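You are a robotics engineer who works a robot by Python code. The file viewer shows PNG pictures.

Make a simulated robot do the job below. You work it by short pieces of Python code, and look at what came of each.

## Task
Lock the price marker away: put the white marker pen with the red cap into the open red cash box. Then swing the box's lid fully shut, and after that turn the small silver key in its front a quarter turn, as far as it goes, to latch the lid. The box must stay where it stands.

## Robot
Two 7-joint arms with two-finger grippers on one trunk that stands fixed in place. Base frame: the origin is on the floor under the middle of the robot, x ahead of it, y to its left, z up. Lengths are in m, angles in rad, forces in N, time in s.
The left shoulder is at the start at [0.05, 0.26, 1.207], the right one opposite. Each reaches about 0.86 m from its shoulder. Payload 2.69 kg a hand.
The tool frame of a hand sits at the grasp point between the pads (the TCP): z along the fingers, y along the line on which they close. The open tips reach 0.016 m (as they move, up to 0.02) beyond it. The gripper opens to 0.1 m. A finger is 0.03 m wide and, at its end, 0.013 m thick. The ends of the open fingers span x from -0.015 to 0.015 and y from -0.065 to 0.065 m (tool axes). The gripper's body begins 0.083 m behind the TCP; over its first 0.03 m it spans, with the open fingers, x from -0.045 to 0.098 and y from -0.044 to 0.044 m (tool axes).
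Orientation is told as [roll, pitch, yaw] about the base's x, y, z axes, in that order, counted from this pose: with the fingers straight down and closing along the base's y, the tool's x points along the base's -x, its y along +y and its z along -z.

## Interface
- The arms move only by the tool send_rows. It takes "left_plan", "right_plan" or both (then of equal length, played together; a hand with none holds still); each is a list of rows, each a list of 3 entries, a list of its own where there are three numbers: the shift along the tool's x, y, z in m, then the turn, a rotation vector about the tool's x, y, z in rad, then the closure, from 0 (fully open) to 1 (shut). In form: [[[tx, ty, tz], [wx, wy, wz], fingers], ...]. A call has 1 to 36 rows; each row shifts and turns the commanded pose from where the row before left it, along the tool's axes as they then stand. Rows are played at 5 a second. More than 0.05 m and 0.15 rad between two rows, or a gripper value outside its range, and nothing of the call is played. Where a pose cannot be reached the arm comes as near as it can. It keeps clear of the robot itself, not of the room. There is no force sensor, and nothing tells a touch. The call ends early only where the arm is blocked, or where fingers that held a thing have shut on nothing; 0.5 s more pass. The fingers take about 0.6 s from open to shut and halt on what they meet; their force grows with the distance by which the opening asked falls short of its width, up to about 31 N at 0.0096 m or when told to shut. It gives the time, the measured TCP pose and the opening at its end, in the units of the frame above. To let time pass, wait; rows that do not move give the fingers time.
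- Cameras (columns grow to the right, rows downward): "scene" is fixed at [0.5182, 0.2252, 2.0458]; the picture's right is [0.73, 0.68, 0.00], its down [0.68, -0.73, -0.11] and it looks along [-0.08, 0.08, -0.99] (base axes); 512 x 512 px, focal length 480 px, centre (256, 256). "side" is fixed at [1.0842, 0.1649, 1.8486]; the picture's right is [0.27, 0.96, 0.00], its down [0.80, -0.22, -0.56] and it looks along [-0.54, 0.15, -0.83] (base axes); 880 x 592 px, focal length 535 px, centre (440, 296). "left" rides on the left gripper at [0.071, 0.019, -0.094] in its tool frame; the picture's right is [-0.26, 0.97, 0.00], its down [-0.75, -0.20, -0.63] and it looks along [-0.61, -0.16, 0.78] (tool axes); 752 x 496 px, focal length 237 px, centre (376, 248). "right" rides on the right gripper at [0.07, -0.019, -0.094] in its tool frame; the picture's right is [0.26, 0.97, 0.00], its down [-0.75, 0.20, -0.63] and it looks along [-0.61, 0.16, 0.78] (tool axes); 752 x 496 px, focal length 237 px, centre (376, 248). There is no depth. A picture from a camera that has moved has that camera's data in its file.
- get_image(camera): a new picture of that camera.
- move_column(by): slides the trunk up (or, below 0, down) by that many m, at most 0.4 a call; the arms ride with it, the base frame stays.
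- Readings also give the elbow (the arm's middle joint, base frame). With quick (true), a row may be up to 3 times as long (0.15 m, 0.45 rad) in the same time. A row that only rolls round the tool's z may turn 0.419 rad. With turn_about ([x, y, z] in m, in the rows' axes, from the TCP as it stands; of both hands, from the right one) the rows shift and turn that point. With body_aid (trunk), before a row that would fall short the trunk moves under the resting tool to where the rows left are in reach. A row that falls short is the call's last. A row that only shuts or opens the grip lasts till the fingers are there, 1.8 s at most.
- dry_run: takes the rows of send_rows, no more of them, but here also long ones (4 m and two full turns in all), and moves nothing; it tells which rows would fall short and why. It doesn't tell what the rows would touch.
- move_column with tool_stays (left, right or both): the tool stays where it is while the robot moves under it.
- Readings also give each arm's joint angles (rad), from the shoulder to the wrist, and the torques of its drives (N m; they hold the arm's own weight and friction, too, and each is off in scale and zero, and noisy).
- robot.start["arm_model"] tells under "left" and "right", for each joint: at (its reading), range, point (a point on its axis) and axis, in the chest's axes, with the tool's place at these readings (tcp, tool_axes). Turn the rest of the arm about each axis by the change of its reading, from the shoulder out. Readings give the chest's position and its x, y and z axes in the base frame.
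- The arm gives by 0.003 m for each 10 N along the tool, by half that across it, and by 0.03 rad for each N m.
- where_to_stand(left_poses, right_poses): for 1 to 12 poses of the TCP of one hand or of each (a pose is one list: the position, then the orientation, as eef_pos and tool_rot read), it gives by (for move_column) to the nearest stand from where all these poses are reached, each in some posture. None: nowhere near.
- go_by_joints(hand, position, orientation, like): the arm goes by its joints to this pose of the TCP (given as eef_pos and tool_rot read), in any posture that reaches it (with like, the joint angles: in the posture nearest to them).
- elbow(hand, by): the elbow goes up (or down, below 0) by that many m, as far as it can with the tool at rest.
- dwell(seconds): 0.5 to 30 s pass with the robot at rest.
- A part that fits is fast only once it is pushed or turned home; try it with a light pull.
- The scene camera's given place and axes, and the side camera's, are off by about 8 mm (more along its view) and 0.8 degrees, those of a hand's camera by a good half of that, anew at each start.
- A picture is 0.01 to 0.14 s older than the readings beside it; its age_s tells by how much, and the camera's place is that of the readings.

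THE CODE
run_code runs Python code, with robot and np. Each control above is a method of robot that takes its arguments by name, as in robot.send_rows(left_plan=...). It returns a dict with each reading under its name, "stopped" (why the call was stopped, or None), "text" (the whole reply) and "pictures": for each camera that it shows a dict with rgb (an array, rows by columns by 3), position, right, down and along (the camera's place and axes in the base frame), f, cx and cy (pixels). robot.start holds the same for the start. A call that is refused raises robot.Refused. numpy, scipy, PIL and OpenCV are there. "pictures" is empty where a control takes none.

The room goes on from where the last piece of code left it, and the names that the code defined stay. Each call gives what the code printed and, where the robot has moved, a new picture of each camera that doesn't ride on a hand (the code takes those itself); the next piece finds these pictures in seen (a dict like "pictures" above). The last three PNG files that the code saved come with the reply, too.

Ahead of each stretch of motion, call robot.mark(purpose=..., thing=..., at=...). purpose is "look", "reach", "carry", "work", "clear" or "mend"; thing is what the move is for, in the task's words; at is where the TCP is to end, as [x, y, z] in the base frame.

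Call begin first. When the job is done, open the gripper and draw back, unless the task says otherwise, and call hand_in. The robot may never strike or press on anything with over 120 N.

Request:
begin()

```text
The code runs in /workdir/runs/start0.
clock: 0.0
left_eef_pos: [0.3643, 0.3763, 1.3093]
left_tool_rot: [-0.001, 0.003, -0.001]
left_finger_gap: 0.1001
left_joint angles: [-0.052, 2.302, 0.501, 1.717, 2.377, -1.785, 0.45]
left_joint torques: [6.96, 8.36, 5.26, -4.46, 0.1, 0.03, 0.0]
left_elbow: [0.0802, 0.4989, 1.4347]
right_eef_pos: [0.3047, 0.0445, 1.4002]
right_tool_rot: [0.001, 0.001, 0.0]
right_finger_gap: 0.1
right_joint angles: [2.41, -0.01, -1.323, 1.185, -0.801, 2.011, -1.656]
right_joint torques: [11.17, 5.86, 6.33, -4.06, 0.03, 0.02, 0.12]
right_elbow: [0.2668, -0.2331, 1.4559]
trunk travel left (down, up): [-0.265, 0.058]
chest position: [-0.0006, -0.0009, 1.2075]
chest axes: [[1.0, 0.0004, 0.0], [-0.0004, 1.0, 0.0], [0.0, 0.0, 1.0]]
at 0 s; pictures: scene, side
```

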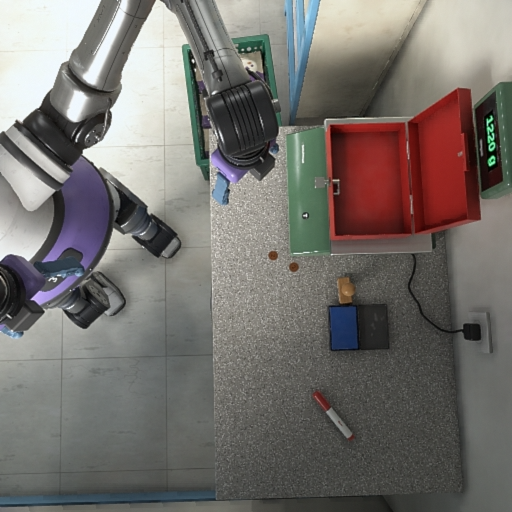

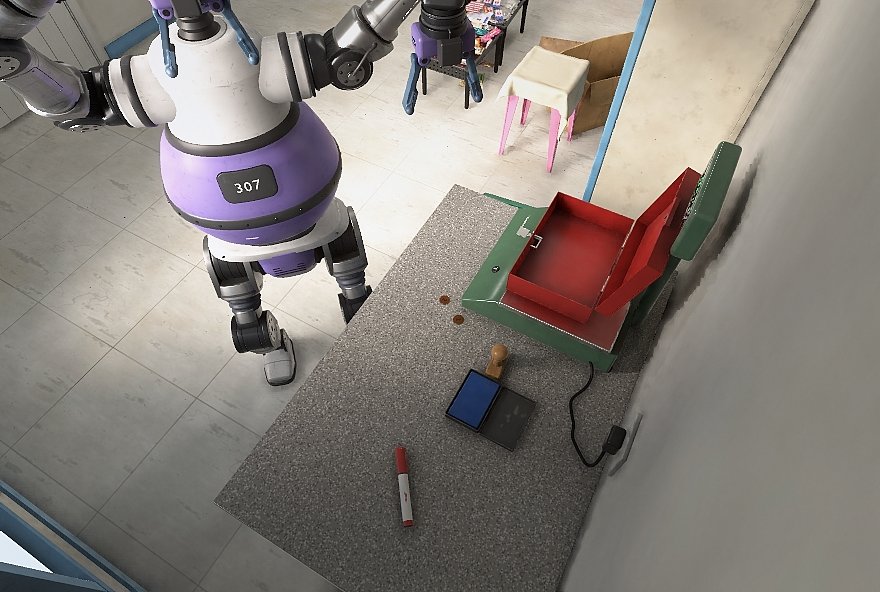

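```python
import json, os
from PIL import Image
print(robot.start.keys())
for k,v in robot.start.items():
    if k not in ('pictures','text'): print(k, v)
for c,p in robot.start['pictures'].items():
    print(c,{k:v for k,v in p.items() if k!='rgb'})
print([m for m in dir(robot) if not m.startswith('_')])
P0={}
for c in ['scene','side','left','right']:
    r=robot.get_image(camera=c)
    P0[c]=r['pictures'][c]
    print(c,{k:v for k,v in P0[c].items() if k!='rgb'})
Image.fromarray(P0['left']['rgb']).save('l0.png')
Image.fromarray(P0['right']['rgb']).save('r0.png')
```

```text
dict_keys(['stopped', 'text', 'clock', 'left_eef_pos', 'left_tool_rot', 'left_finger_gap', 'left_joint angles', 'left_joint torques', 'left_elbow', 'right_eef_pos', 'right_tool_rot', 'right_finger_gap', 'right_joint angles', 'right_joint torques', 'right_elbow', 'trunk travel left (down, up)', 'chest position', 'chest axes', 'pictures', 'arm_model'])
stopped None
clock 0.0
left_eef_pos [0.3643, 0.3763, 1.3093]
left_tool_rot [-0.001, 0.003, -0.001]
left_finger_gap 0.1001
left_joint angles [-0.052, 2.302, 0.501, 1.717, 2.377, -1.785, 0.45]
left_joint torques [6.96, 8.36, 5.26, -4.46, 0.1, 0.03, 0.0]
left_elbow [0.0802, 0.4989, 1.4347]
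right_eef_pos [0.3047, 0.0445, 1.4002]
right_tool_rot [0.001, 0.001, 0.0]
right_finger_gap 0.1
right_joint angles [2.41, -0.01, -1.323, 1.185, -0.801, 2.011, -1.656]
right_joint torques [11.17, 5.86, 6.33, -4.06, 0.03, 0.02, 0.12]
right_elbow [0.2668, -0.2331, 1.4559]
trunk travel left (down, up) [-0.265, 0.058]
chest position [-0.0006, -0.0009, 1.2075]
chest axes [[1.0, 0.0004, 0.0], [-0.0004, 1.0, 0.0], [0.0, 0.0, 1.0]]
arm_model {'left': {'at': [-0.05288, 2.30244, 0.50178, 1.71688, 2.37749, -1.78617, 0.45099], 'range': [[-1.15192, 2.96706], [-0.40143, 2.56563], [-2.56563, 2.56563], [0.03491, 2.51327], [-2.86234, 2.86234], [-2.00713, 2.00713], [-3.00197, 3.00197]], 'point': [[0.05, 0.1914, 0.0], [0.05, 0.26, 0.0], [0.0535, 0.3337, 0.0661], [0.0796, 0.4991, 0.2264], [0.1729, 0.4693, 0.2621], [0.3644, 0.3765, 0.3079], [0.3642, 0.3765, 0.2529]], 'axis': [[0.0, -1.0, 0.0], [0.9986, 0.0, -0.0529], [-0.0353, -0.7441, -0.6672], [0.4458, 0.5858, -0.6769], [-0.8798, 0.4262, -0.2105], [-0.4362, -0.8999, 0.0007], [0.0032, -0.0008, 1.0]], 'slides': [False, False, False, False, False, False, False], 'tcp': [0.3637, 0.3767, 0.1029], 'tool_axes': [[-1.0, 0.0003, 0.0032], [0.0003, 1.0, 0.0008], [-0.0032, 0.0008, -1.0]]}, 'right': {'at': [2.4096, -0.00977, -1.32279, 1.18525, -0.80058, 2.00992, -1.65562], 'range': [[-1.15192, 2.96706], [-0.40143, 2.56563], [-2.56563, 2.56563], [0.03491, 2.51327], [-2.86234, 2.86234], [-2.00713, 2.00713], [-3.00197, 3.00197]], 'point': [[0.05, -0.1914, 0.0], [0.05, -0.26, 0.0], [0.1162, -0.259, 0.0736], [0.2668, -0.2374, 0.2486], [0.2884, -0.1522, 0.3047], [0.305, 0.0441, 0.3972], [0.305, 0.0441, 0.3422]], 'axis': [[0.0, -1.0, 0.0], [0.7438, 0.0, -0.6684], [0.6684, 0.0098, 0.7438], [-0.7194, -0.2455, 0.6497], [0.0763, 0.9019, 0.4252], [-0.9964, 0.0842, 0.0002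], [-0.0002, 0.0, -1.0]], 'slides': [False, False, False, False, False, False, False], 'tcp': [0.305, 0.0441, 0.1922], 'tool_axes': [[-1.0, -0.0004, 0.0002], [-0.0004, 1.0, 0.0], [-0.0002, 0.0, -1.0]]}}
scene {'position': array([0.5182, 0.2252, 2.0458]), 'right': array([0.7319, 0.6814, 0.    ]), 'down': array([ 0.677 , -0.7272, -0.1137]), 'along': array([-0.0774,  0.0832, -0.9935]), 'f': 479.6, 'cx': 256.0, 'cy': 256.0, 'age_s': 0.063}
right {'position': array([0.2353, 0.0246, 1.4921]), 'right': array([-2.598e-01,  9.657e-01, -8.000e-04]), 'down': array([0.75  , 0.2024, 0.6297]), 'along': array([ 0.6082,  0.1629, -0.7768]), 'f': 236.8, 'cx': 376.0, 'cy': 248.0, 'age_s': 0.093}
left {'position': array([0.2926, 0.3954, 1.4051]), 'right': array([2.581e-01, 9.661e-01, 4.000e-04]), 'down': array([ 0.7538, -0.2016,  0.6254]), 'along': array([ 0.6043, -0.161 , -0.7803]), 'f': 236.8, 'cx': 376.0, 'cy': 248.0, 'age_s': 0.07}
side {'position': array([1.0842, 0.1649, 1.8486]), 'right': array([0.2692, 0.9631, 0.    ]), 'down': array([ 0.7959, -0.2225, -0.563 ]), 'along': array([-0.5423,  0.1516, -0.8264]), 'f': 535.2, 'cx': 440.0, 'cy': 296.0, 'age_s': 0.076}
['Refused', 'start']
scene {'position': array([0.5182, 0.2252, 2.0458]), 'right': array([0.7319, 0.6814, 0.    ]), 'down': array([ 0.677 , -0.7272, -0.1137]), 'along': array([-0.0774,  0.0832, -0.9935]), 'f': 479.6, 'cx': 256.0, 'cy': 256.0, 'age_s': 0.063}
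side {'position': array([1.0842, 0.1649, 1.8486]), 'right': array([0.2692, 0.9631, 0.    ]), 'down': array([ 0.7959, -0.2225, -0.563 ]), 'along': array([-0.5423,  0.1516, -0.8264]), 'f': 535.2, 'cx': 440.0, 'cy': 296.0, 'age_s': 0.076}
left {'position': array([0.2926, 0.3954, 1.4051]), 'right': array([2.581e-01, 9.661e-01, 4.000e-04]), 'down': array([ 0.7538, -0.2016,  0.6254]), 'along': array([ 0.6043, -0.161 , -0.7803]), 'f': 236.8, 'cx': 376.0, 'cy': 248.0, 'age_s': 0.07}
right {'position': array([0.2353, 0.0246, 1.4921]), 'right': array([-2.598e-01,  9.657e-01, -8.000e-04]), 'down': array([0.75  , 0.2024, 0.6297]), 'along': array([ 0.6082,  0.1629, -0.7768]), 'f': 236.8, 'cx': 376.0, 'cy': 248.0, 'age_s': 0.093}
at 0 s; pictures: l0.png, r0.png
```

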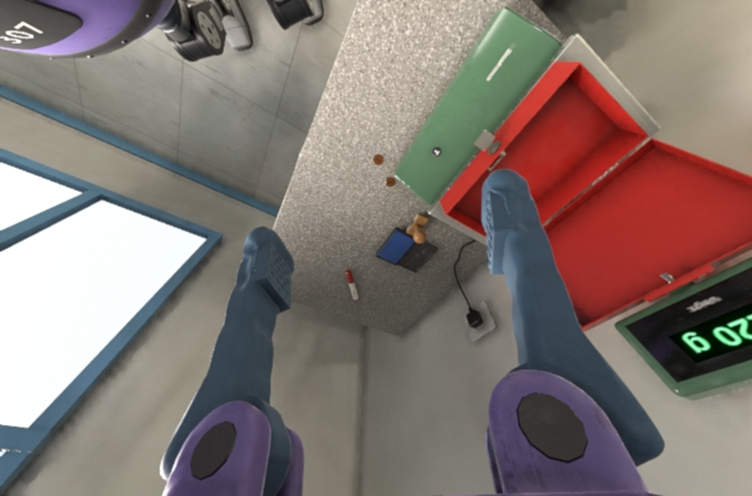

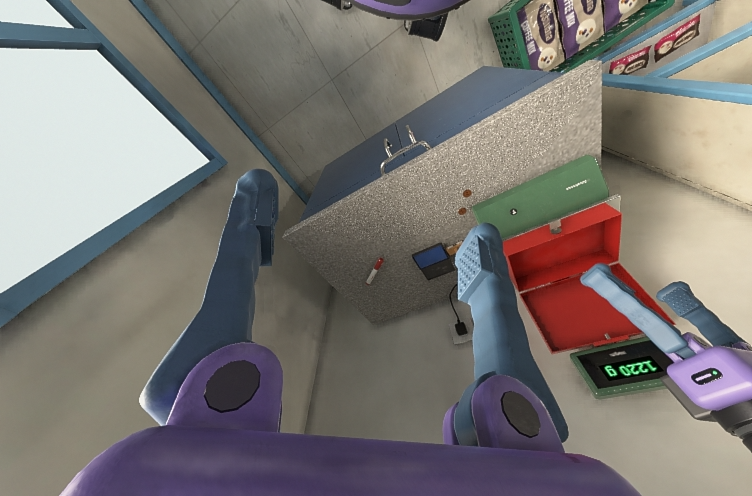

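```python
from PIL import ImageDraw
def crop(p,box,s,name,grid=10,pts=None):
    im=Image.fromarray(p['rgb'] if isinstance(p,dict) else p).crop(box)
    im=im.resize((im.width*s,im.height*s),Image.BICUBIC)
    d=ImageDraw.Draw(im)
    x0,y0,x1,y1=box
    if grid:
        for x in range((x0//grid+1)*grid,x1,grid):
            X=(x-x0)*s
            d.line([(X,0),(X,6)],fill=(255,255,0)); d.text((X-8,8),str(x),fill=(255,255,0))
        for y in range((y0//grid+1)*grid,y1,grid):
            Y=(y-y0)*s
            d.line([(0,Y),(6,Y)],fill=(255,255,0)); d.text((8,Y-5),str(y),fill=(255,255,0))
    if pts is not None:
        for u,v in pts:
            X=(u-x0)*s;Y=(v-y0)*s
            d.ellipse([X-2,Y-2,X+2,Y+2],outline=(0,255,255))
    im.save(name)
crop(P0['scene'],(300,75,500,265),5,'a.png')
crop(P0['side'],(490,150,750,340),4,'b.png')
crop(P0['left'],(420,20,752,350),3,'c.png',grid=20)
```

```text
at 0 s; pictures: a.png, b.png, c.png
```

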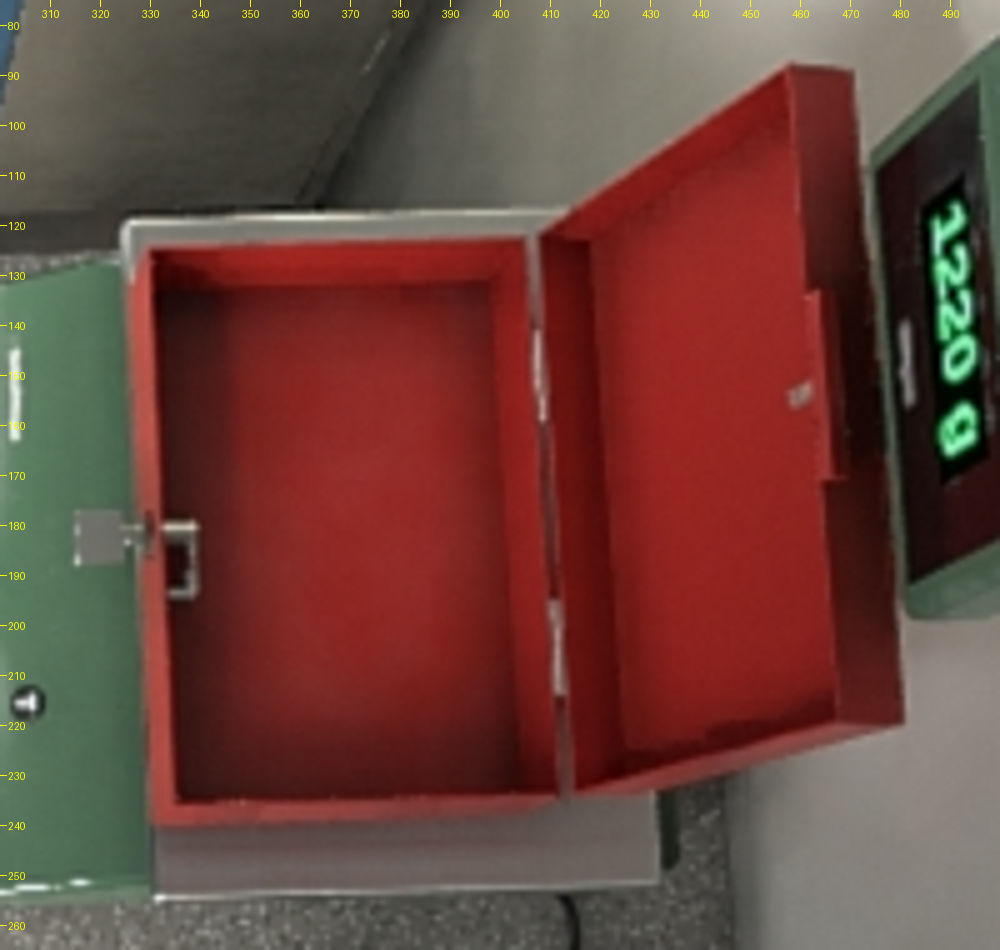

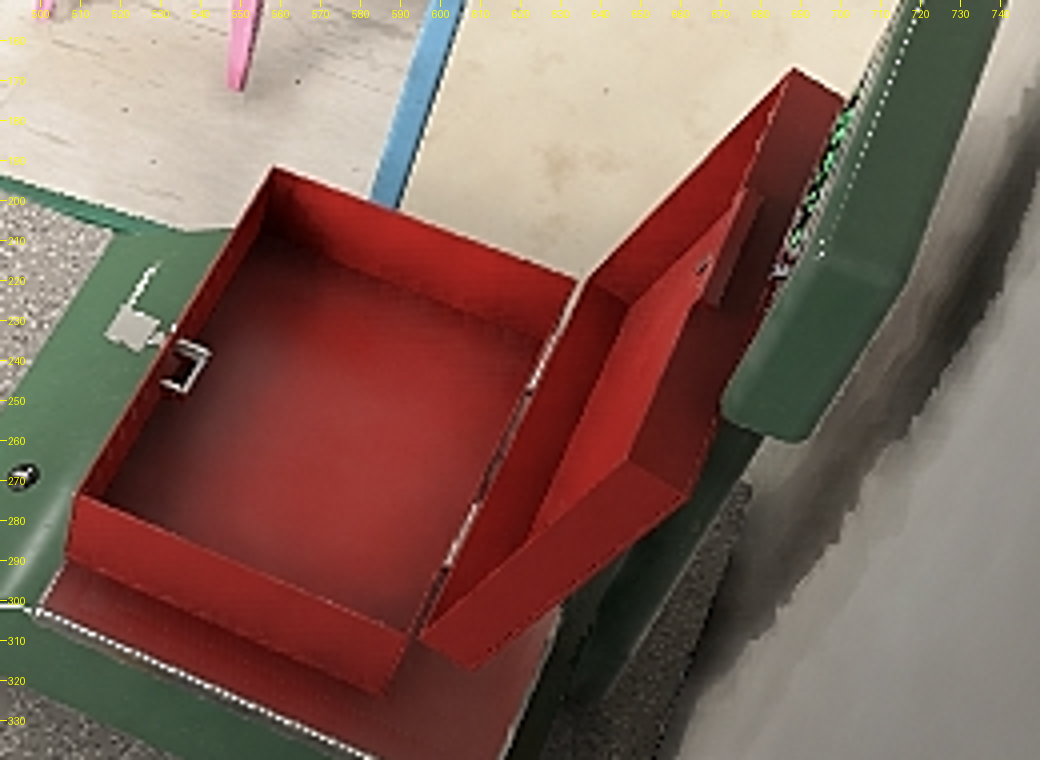

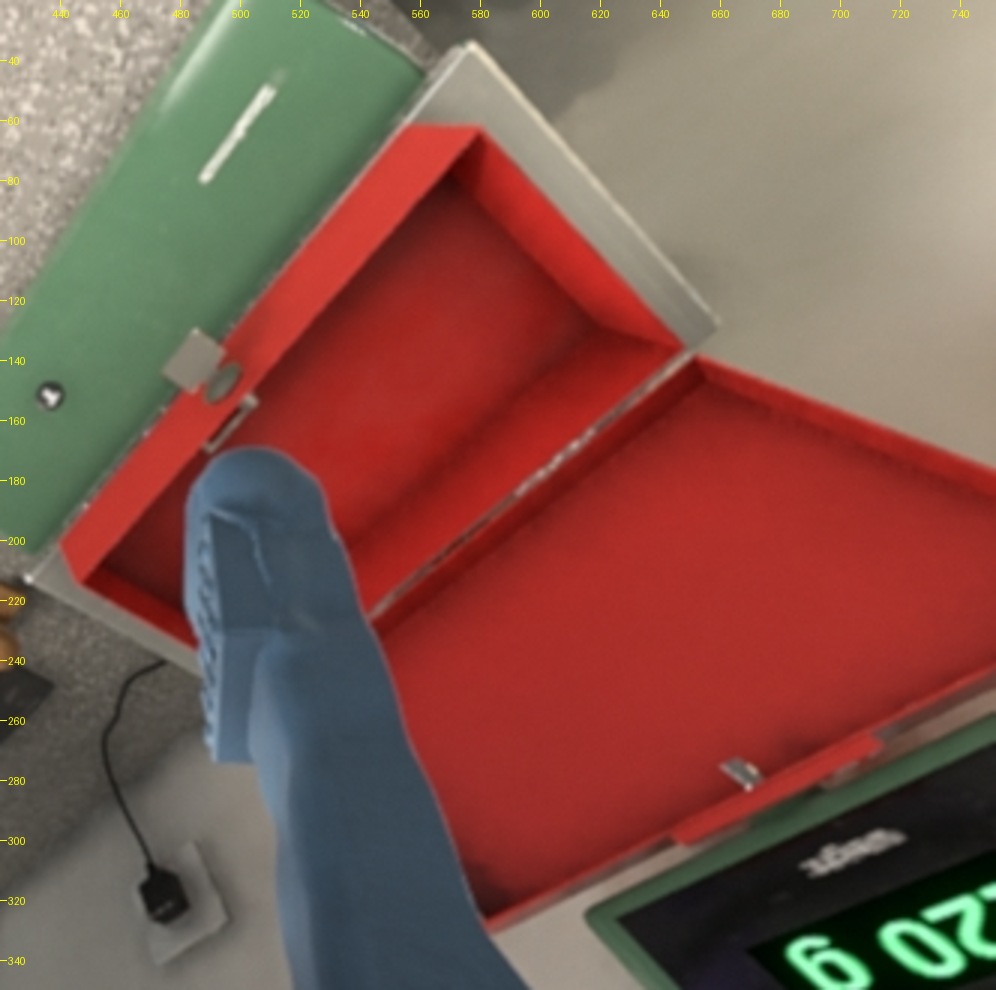

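```python
crop(P0['right'],(450,140,700,410),4,'a.png')
crop(P0['scene'],(255,235,405,450),5,'b.png')
crop(P0['side'],(380,280,550,540),4,'c.png')
```

```text
at 0 s; pictures: a.png, b.png, c.png
```

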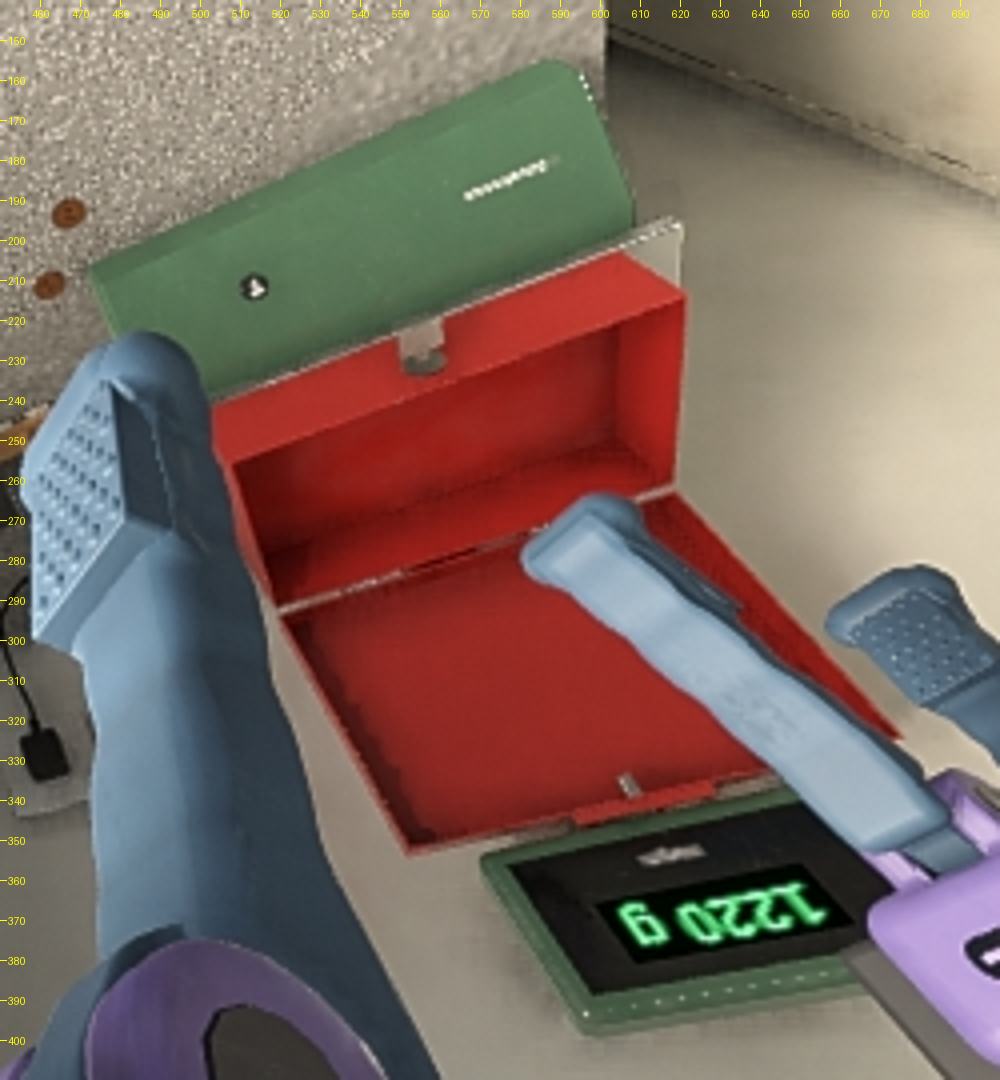

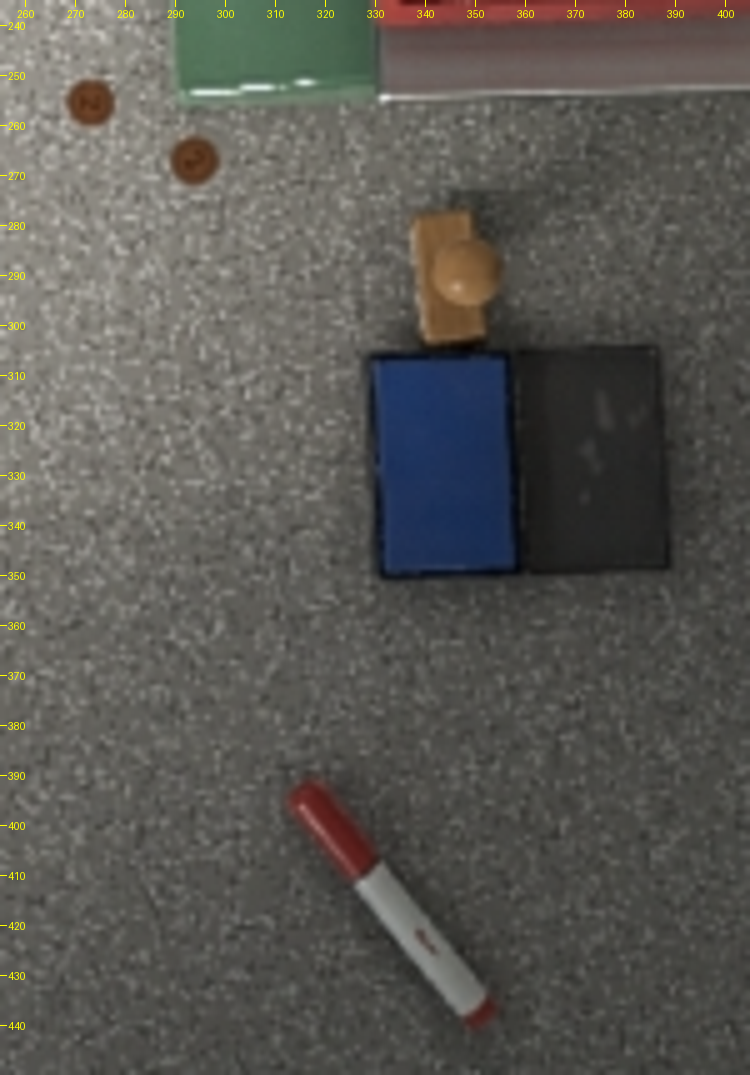

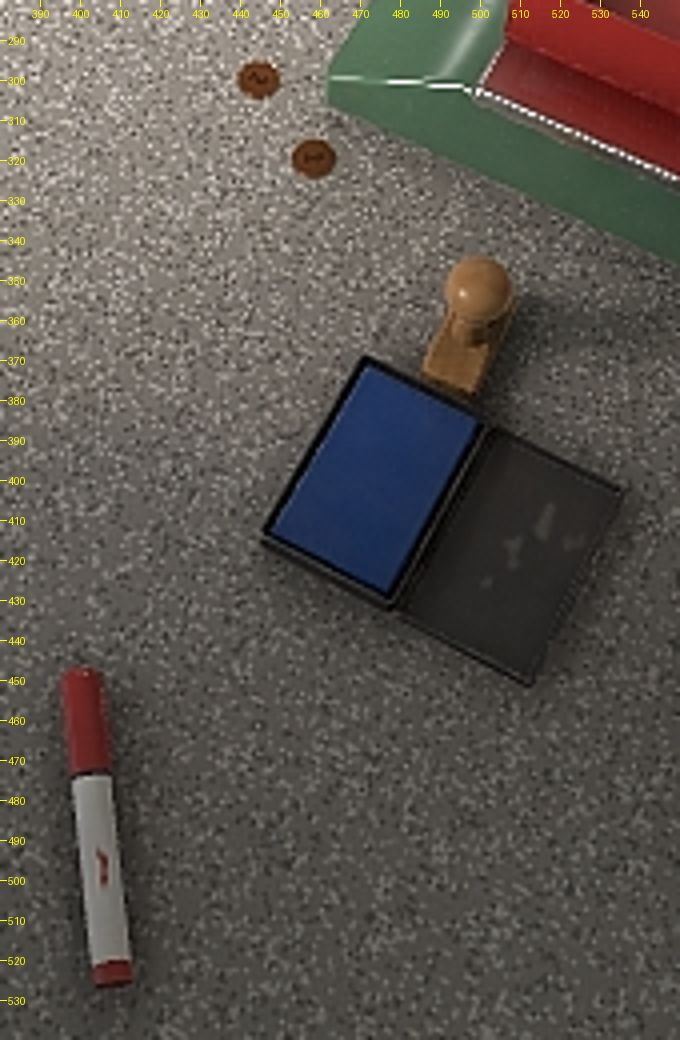

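```python
def multi(items,name,s=12,grid=5):
    ims=[]
    for p,box in items:
        crop(p,box,s,'/tmp/t.jpg' if False else '/tmp/t.bmp',grid=grid); ims.append(Image.open('/tmp/t.bmp').copy())
    W=sum(i.width for i in ims);H=max(i.height for i in ims)
    o=Image.new('RGB',(W,H));x=0
    for i in ims: o.paste(i,(x,0));x+=i.width
    o.save(name)
multi([(P0['scene'],(308,165,348,205)),(P0['side'],(510,217,550,257)),(P0['left'],(468,125,513,175)),(P0['right'],(540,210,575,245))],'a.png',s=10)
crop(P0['left'],(330,140,450,315),6,'b.png')
crop(P0['right'],(350,180,490,300),7,'c.png')
```

```text
at 0 s; pictures: a.png, b.png, c.png
```

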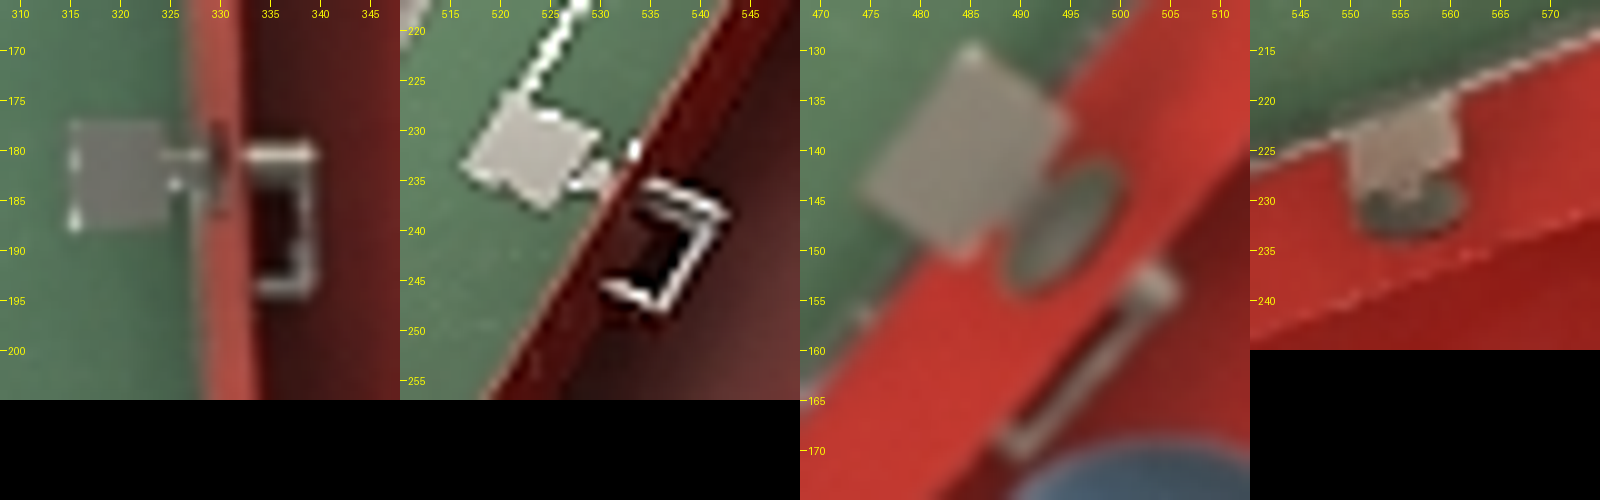

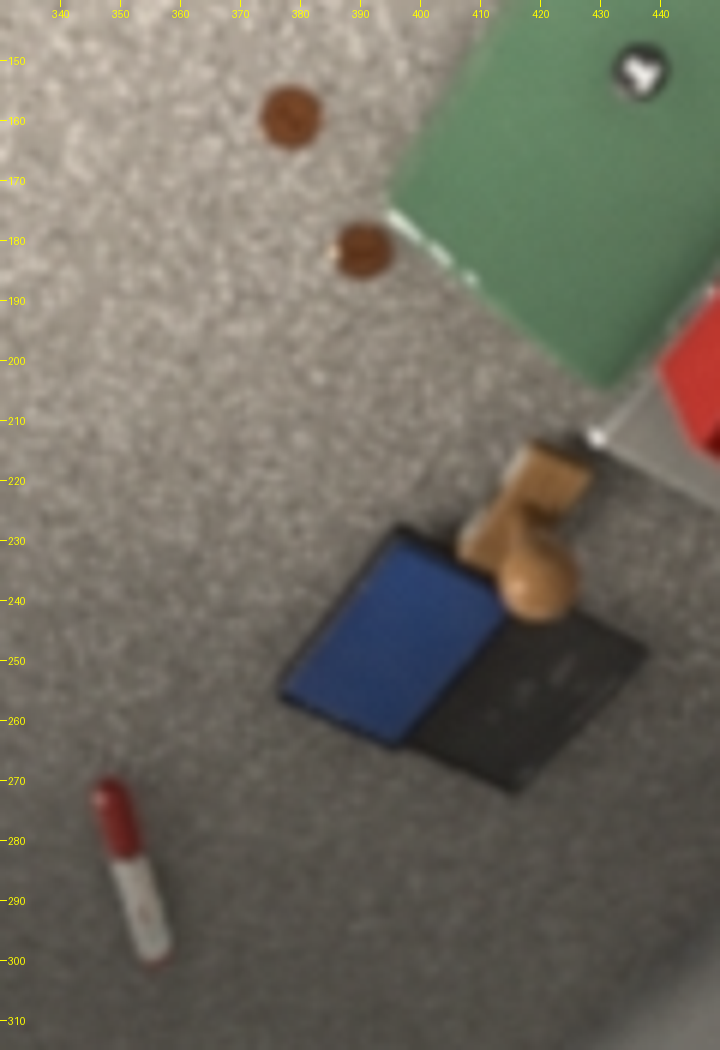

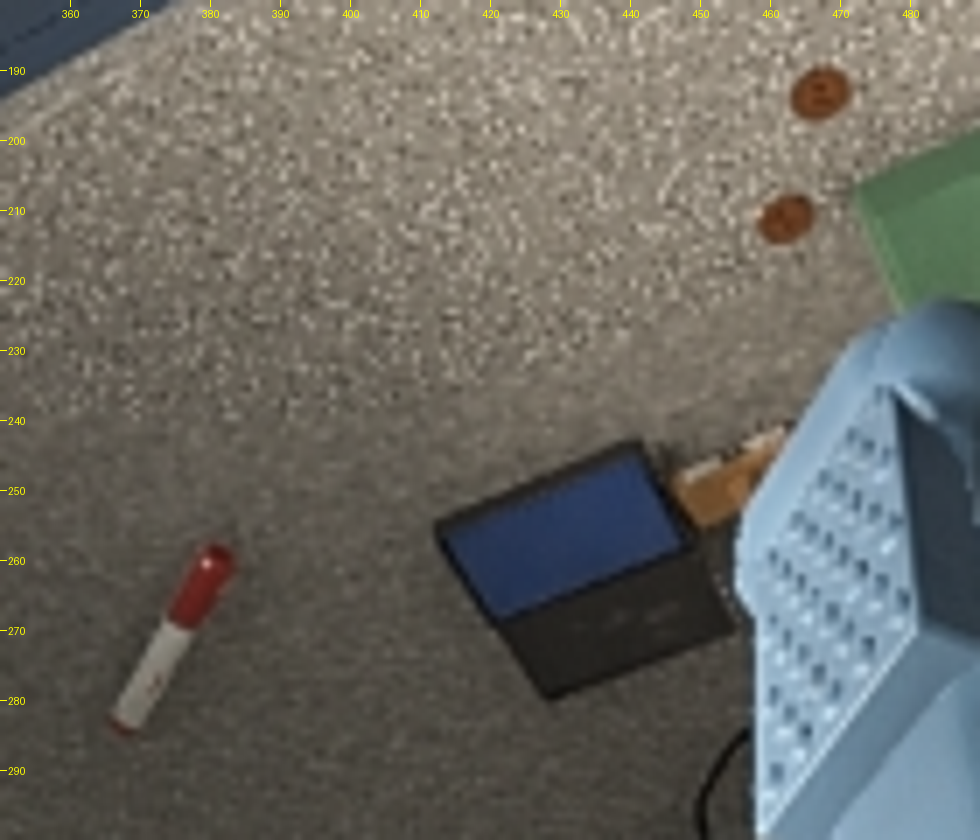

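```python
from scipy.spatial.transform import Rotation as Rot, Slerp
from scipy.optimize import least_squares
np.set_printoptions(precision=4,suppress=True,linewidth=160)
R0=np.diag([-1.,1,-1])
def rpy2R(r): return Rot.from_euler('xyz',r).as_matrix()@R0
def R2rpy(R): return Rot.from_matrix(R@R0.T).as_euler('xyz')
def camR(p):
    M=np.array([p['right'],p['down'],p['along']]).T
    u,s,vt=np.linalg.svd(M); return u@vt
views={'scene':('scene',P0['scene']),'side':('side',P0['side']),'l0':('left',P0['left']),'r0':('right',P0['right'])}
obs={
'coin1':dict(scene=(273.2,255.4),side=(444.6,299.8),l0=(378.5,159.5),r0=(467.2,193.3)),
'coin2':dict(scene=(293.9,267.0),side=(458.4,319.6),l0=(390.4,181.7),r0=(462.3,211.2)),
'T':dict(scene=(305.6,215.6),side=(495.6,269.0),l0=(436.7,151.8),r0=(513.6,211.8)),
'FL':dict(scene=(330.2,124.8),side=(558.3,191.7),l0=(580,62.7),r0=(621.2,214)),
'FR':dict(scene=(334.8,235.4),side=(508.8,273.2),l0=(446.5,214),r0=(507.8,256)),
'BL':dict(scene=(405.2,122.6),side=(634.5,219.7),l0=(647.7,135.3),r0=(618.7,260.7)),
'BR':dict(scene=(411.8,233.8),side=(592.5,309),r0=(519,292)),
'FRb':dict(scene=(330.2,240),side=(506.3,288.7),l0=(440,201)),
'FLb':dict(l0=(555,61.7),r0=(605.2,202.7)),
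'LRL':dict(scene=(457.6,87.6),side=(688.2,166.7),r0=(675.7,324.5)),
'LRR':dict(scene=(467.2,219.2),side=(646.7,264.7),l0=(582,330),r0=(552,354)),
'LTL':dict(scene=(470.4,89),side=(700.7,174.5)),
'LTR':dict(scene=(481,219.6),side=(662,273.7)),
'mj':dict(scene=(328.6,409.2),side=(402.6,473.5),l0=(351.3,283),r0=(375.5,269.5)),
'mtail':dict(scene=(352,438.8),side=(408,525.5),l0=(355.7,300.8),r0=(367.4,284.2)),
'mcap':dict(scene=(315,392.2),side=(400.3,447.5),l0=(347.8,270.5),r0=(381.3,258.6)),
'inkA':dict(scene=(386.8,304),side=(536.3,402),l0=(438,248.5),r0=(454.8,270)),
'inkB':dict(scene=(389,348.8),side=(512.5,451.3),l0=(415.8,272.3),r0=(428.6,280)),
'inkC':dict(scene=(328.4,305.4),side=(471,368.7),l0=(396.5,227.8),r0=(440.7,243.3)),
'inkD':dict(scene=(330.6,350.4),side=(445,413.7),l0=(376,255.8),r0=(412,255.5)),
'kOL':dict(scene=(315,177),side=(521.3,226),l0=(485,129),r0=(560.5,219)),
'kOR':dict(scene=(315,188),side=(516,233.8),l0=(473.7,144.7),r0=(549.3,223.5)),
'kIL':dict(scene=(324.2,177),side=(530,230),l0=(495.3,137.3),r0=(561,225.6)),
'kIR':dict(scene=(324.8,187.7),side=(524.5,238),l0=(484.3,151.7),r0=(550.2,230)),
'dispRb':dict(side=(670.5,251),l0=(615,324.5),r0=(570,355.5),scene=(482,197)),
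'catch':dict(scene=(460,154),side=(665.7,216.3),l0=(667.3,277.7),r0=(607.2,336.2)),
'lipL':dict(scene=(464.2,133),side=(677.7,197.5),l0=(714.3,268.3),r0=(628.7,338.3)),
'lipR':dict(scene=(467,170.6),side=(666,224.5),l0=(647.7,301.7),r0=(594,346.3)),
'camElbow':dict(scene=(338.6,193.8),side=(536,247.6),l0=(490,169.7)),
'camRoot':dict(scene=(338.8,181.2),side=(541.8,239),l0=(504.2,154)),
'plFR':dict(scene=(331.2,254.6),side=(498.7,302.5),l0=(429,213)),
'plFL':dict(scene=(324.8,119),l0=(577,33.5),r0=(620.5,194.5)),
}
cams=['scene','side','left','right']
corr={c:np.zeros(6) for c in cams}
def campose(c,p,cr=None):
    cr=corr[c] if cr is None else cr
    R=camR(p)
    return np.array(p['position'])+R@cr[:3], R@Rot.from_rotvec(cr[3:]).as_matrix()
def proj(c,p,X,cr=None):
    o,R=campose(c,p,cr)
    q=(np.atleast_2d(X)-o)@R
    return np.squeeze(np.stack([p['cx']+p['f']*q[:,0]/q[:,2],p['cy']+p['f']*q[:,1]/q[:,2]],1))
def ray(c,p,uv):
    o,R=campose(c,p)
    d=R@np.array([(uv[0]-p['cx'])/p['f'],(uv[1]-p['cy'])/p['f'],1]); return o,d/np.linalg.norm(d)
def tri(ob):
    A=np.zeros((3,3));b=np.zeros(3)
    for v,uv in ob.items():
        o,d=ray(*views[v],uv); M=np.eye(3)-np.outer(d,d);A+=M;b+=M@o
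    return np.linalg.solve(A,b)
def onz(v,uv,z):
    o,d=ray(*views[v],uv); return o+d*(z-o[2])/d[2]
def BA(verbose=True):
    names=list(obs); X0=np.array([tri(obs[n]) for n in names])
    def f(x):
        cr={c:x[6*i:6*i+6] for i,c in enumerate(cams)}; X=x[24:].reshape(-1,3); r=[]
        for v in views:
            idx=[i for i,n in enumerate(names) if v in obs[n]]
            if not idx: continue
            c,p=views[v]
            r+=list(((proj(c,p,X[idx],cr[c]).reshape(-1,2)-np.array([obs[names[i]][v] for i in idx]))/0.6).ravel())
        for c in cams:
            s=np.array([.005,.005,.009,.008,.008,.008])*(1 if c in('scene','side') else .55)
            r+=list(cr[c]/s)
        return np.array(r)
    s=least_squares(f,np.concatenate([corr[c] for c in cams]+[X0.ravel()]),loss='soft_l1',f_scale=2,x_scale=0.01)
    for i,c in enumerate(cams): corr[c]=s.x[6*i:6*i+6]
    X=dict(zip(names,s.x[24:].reshape(-1,3)))
    C=np.linalg.inv(s.jac.T@s.jac); sd=np.sqrt(np.diag(C))[24:].reshape(-1,3)
    if verbose:
        for c in cams: print(c,corr[c])
        for n,e in zip(names,sd): print(n,X[n],e,{v:round(float(np.linalg.norm(proj(*views[v],X[n])-uv)),1) for v,uv in obs[n].items()})
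    return X
X=BA()
```

```text
scene [ 0.0041 -0.001  -0.0035 -0.003   0.0002 -0.0071]
side [ 0.0012 -0.0008 -0.0038 -0.0033  0.0029  0.0039]
left [-0.0032 -0.0012  0.005   0.0032  0.0032 -0.0007]
right [ 0.0014  0.001  -0.0019 -0.0014 -0.0017  0.0049]
coin1 [0.4617 0.3544 0.8737] [0.0033 0.0031 0.0056] {'scene': 0.1, 'side': 0.2, 'l0': 0.1, 'r0': 0.2}
coin2 [0.5184 0.3686 0.8731] [0.0035 0.0032 0.0055] {'scene': 0.0, 'side': 0.1, 'l0': 0.2, 'r0': 0.3}
T [0.4559 0.469  0.9367] [0.0032 0.0034 0.0052] {'scene': 0.1, 'side': 0.1, 'l0': 0.1, 'r0': 0.1}
FL [0.3618 0.6355 1.0294] [0.0031 0.0042 0.0048] {'scene': 0.4, 'side': 0.4, 'l0': 0.2, 'r0': 0.4}
FR [0.5365 0.4595 1.0304] [0.0032 0.0032 0.0044] {'scene': 0.4, 'side': 0.4, 'l0': 0.2, 'r0': 0.4}
BL [0.4788 0.7533 1.0298] [0.0034 0.0049 0.0047] {'scene': 0.4, 'side': 0.3, 'l0': 0.4, 'r0': 0.7}
BR [0.6545 0.5776 1.0296] [0.0037 0.0039 0.0046] {'scene': 0.4, 'side': 0.3, 'r0': 0.1}
FRb [0.5368 0.4585 0.9787] [0.0034 0.0033 0.0048] {'scene': 0.6, 'side': 0.4, 'l0': 0.2}
FLb [0.3604 0.6337 0.9803] [0.0032 0.0048 0.0059] {'l0': 0.0, 'r0': 0.0}
LRL [0.5125 0.7867 1.1945] [0.0033 0.0049 0.004 ] {'scene': 0.1, 'side': 0.1, 'r0': 0.1}
LRR [0.6888 0.6112 1.1952] [0.0036 0.0038 0.0036] {'scene': 1.2, 'side': 0.7, 'l0': 2.7, 'r0': 1.1}
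LTL [0.5315 0.8036 1.1893] [0.0035 0.0052 0.0045] {'scene': 0.6, 'side': 0.5}
LTR [0.7079 0.6289 1.1885] [0.0038 0.004  0.004 ] {'scene': 0.1, 'side': 0.0}
mj [0.8064 0.1765 0.8867] [0.0045 0.0031 0.0053] {'scene': 0.1, 'side': 0.2, 'l0': 0.3, 'r0': 0.4}
mtail [0.8925 0.1646 0.8855] [0.0049 0.0032 0.0053] {'scene': 0.2, 'side': 0.1, 'l0': 0.3, 'r0': 0.4}
mcap [0.7575 0.1832 0.8807] [0.0043 0.0031 0.0053] {'scene': 0.2, 'side': 0.1, 'l0': 0.4, 'r0': 0.1}
inkA [0.7429 0.4564 0.8801] [0.0043 0.0036 0.0055] {'scene': 0.3, 'side': 0.4, 'l0': 0.6, 'r0': 0.4}
inkB [0.8195 0.3807 0.878 ] [0.0046 0.0034 0.0054] {'scene': 0.2, 'side': 0.4, 'l0': 0.2, 'r0': 1.3}
inkC [0.6419 0.3564 0.8823] [0.0038 0.0032 0.0054] {'scene': 0.3, 'side': 0.4, 'l0': 0.2, 'r0': 0.9}
inkD [0.7183 0.2806 0.8832] [0.0041 0.0031 0.0053] {'scene': 0.2, 'side': 0.1, 'l0': 0.5, 'r0': 0.7}
kOL [0.4157 0.5313 1.0103] [0.0031 0.0036 0.0047] {'scene': 0.3, 'side': 0.7, 'l0': 0.6, 'r0': 0.1}
kOR [0.4334 0.5134 1.0117] [0.0031 0.0035 0.0046] {'scene': 0.3, 'side': 0.4, 'l0': 0.1, 'r0': 0.2}
kIL [0.4311 0.5457 1.0111] [0.0031 0.0037 0.0047] {'scene': 0.1, 'side': 0.1, 'l0': 0.0, 'r0': 0.1}
kIR [0.4485 0.5286 1.0117] [0.0031 0.0036 0.0046] {'scene': 0.2, 'side': 0.7, 'l0': 0.6, 'r0': 0.0}
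dispRb [0.6796 0.6551 1.1992] [0.0037 0.004  0.0036] {'side': 0.9, 'l0': 0.8, 'r0': 0.7, 'scene': 0.9}
catch [0.6002 0.6967 1.1874] [0.0034 0.0042 0.0037] {'scene': 0.2, 'side': 1.1, 'l0': 0.6, 'r0': 0.6}
lipL [0.5788 0.7251 1.2   ] [0.0034 0.0043 0.0037] {'scene': 0.3, 'side': 0.2, 'l0': 0.3, 'r0': 0.3}
lipR [0.628  0.6754 1.2006] [0.0035 0.0041 0.0036] {'scene': 0.4, 'side': 0.3, 'l0': 0.1, 'r0': 0.2}
camElbow [0.4803 0.5387 1.0138] [0.0032 0.0036 0.0047] {'scene': 0.2, 'side': 0.3, 'l0': 0.1}
camRoot [0.4608 0.5604 1.0114] [0.0032 0.0037 0.0048] {'scene': 0.2, 'side': 0.1, 'l0': 0.1}
plFR [0.561  0.4351 0.9743] [0.0034 0.0032 0.0048] {'scene': 0.2, 'side': 0.1, 'l0': 0.1}
plFL [0.3362 0.66   0.9735] [0.0032 0.0047 0.0057] {'scene': 0.4, 'l0': 0.5, 'r0': 0.6}
at 0 s; pictures: none, as the robot has not moved
```

```python
multi([(P0['scene'],(440,70,512,230)),(P0['side'],(640,130,750,290))],'a.png',s=7,grid=10)
multi([(P0['left'],(600,230,752,410))],'b.png',s=6,grid=10)
multi([(P0['right'],(540,310,690,410))],'c.png',s=8,grid=10)
```

```text
at 0 s; pictures: a.png, b.png, c.png
```

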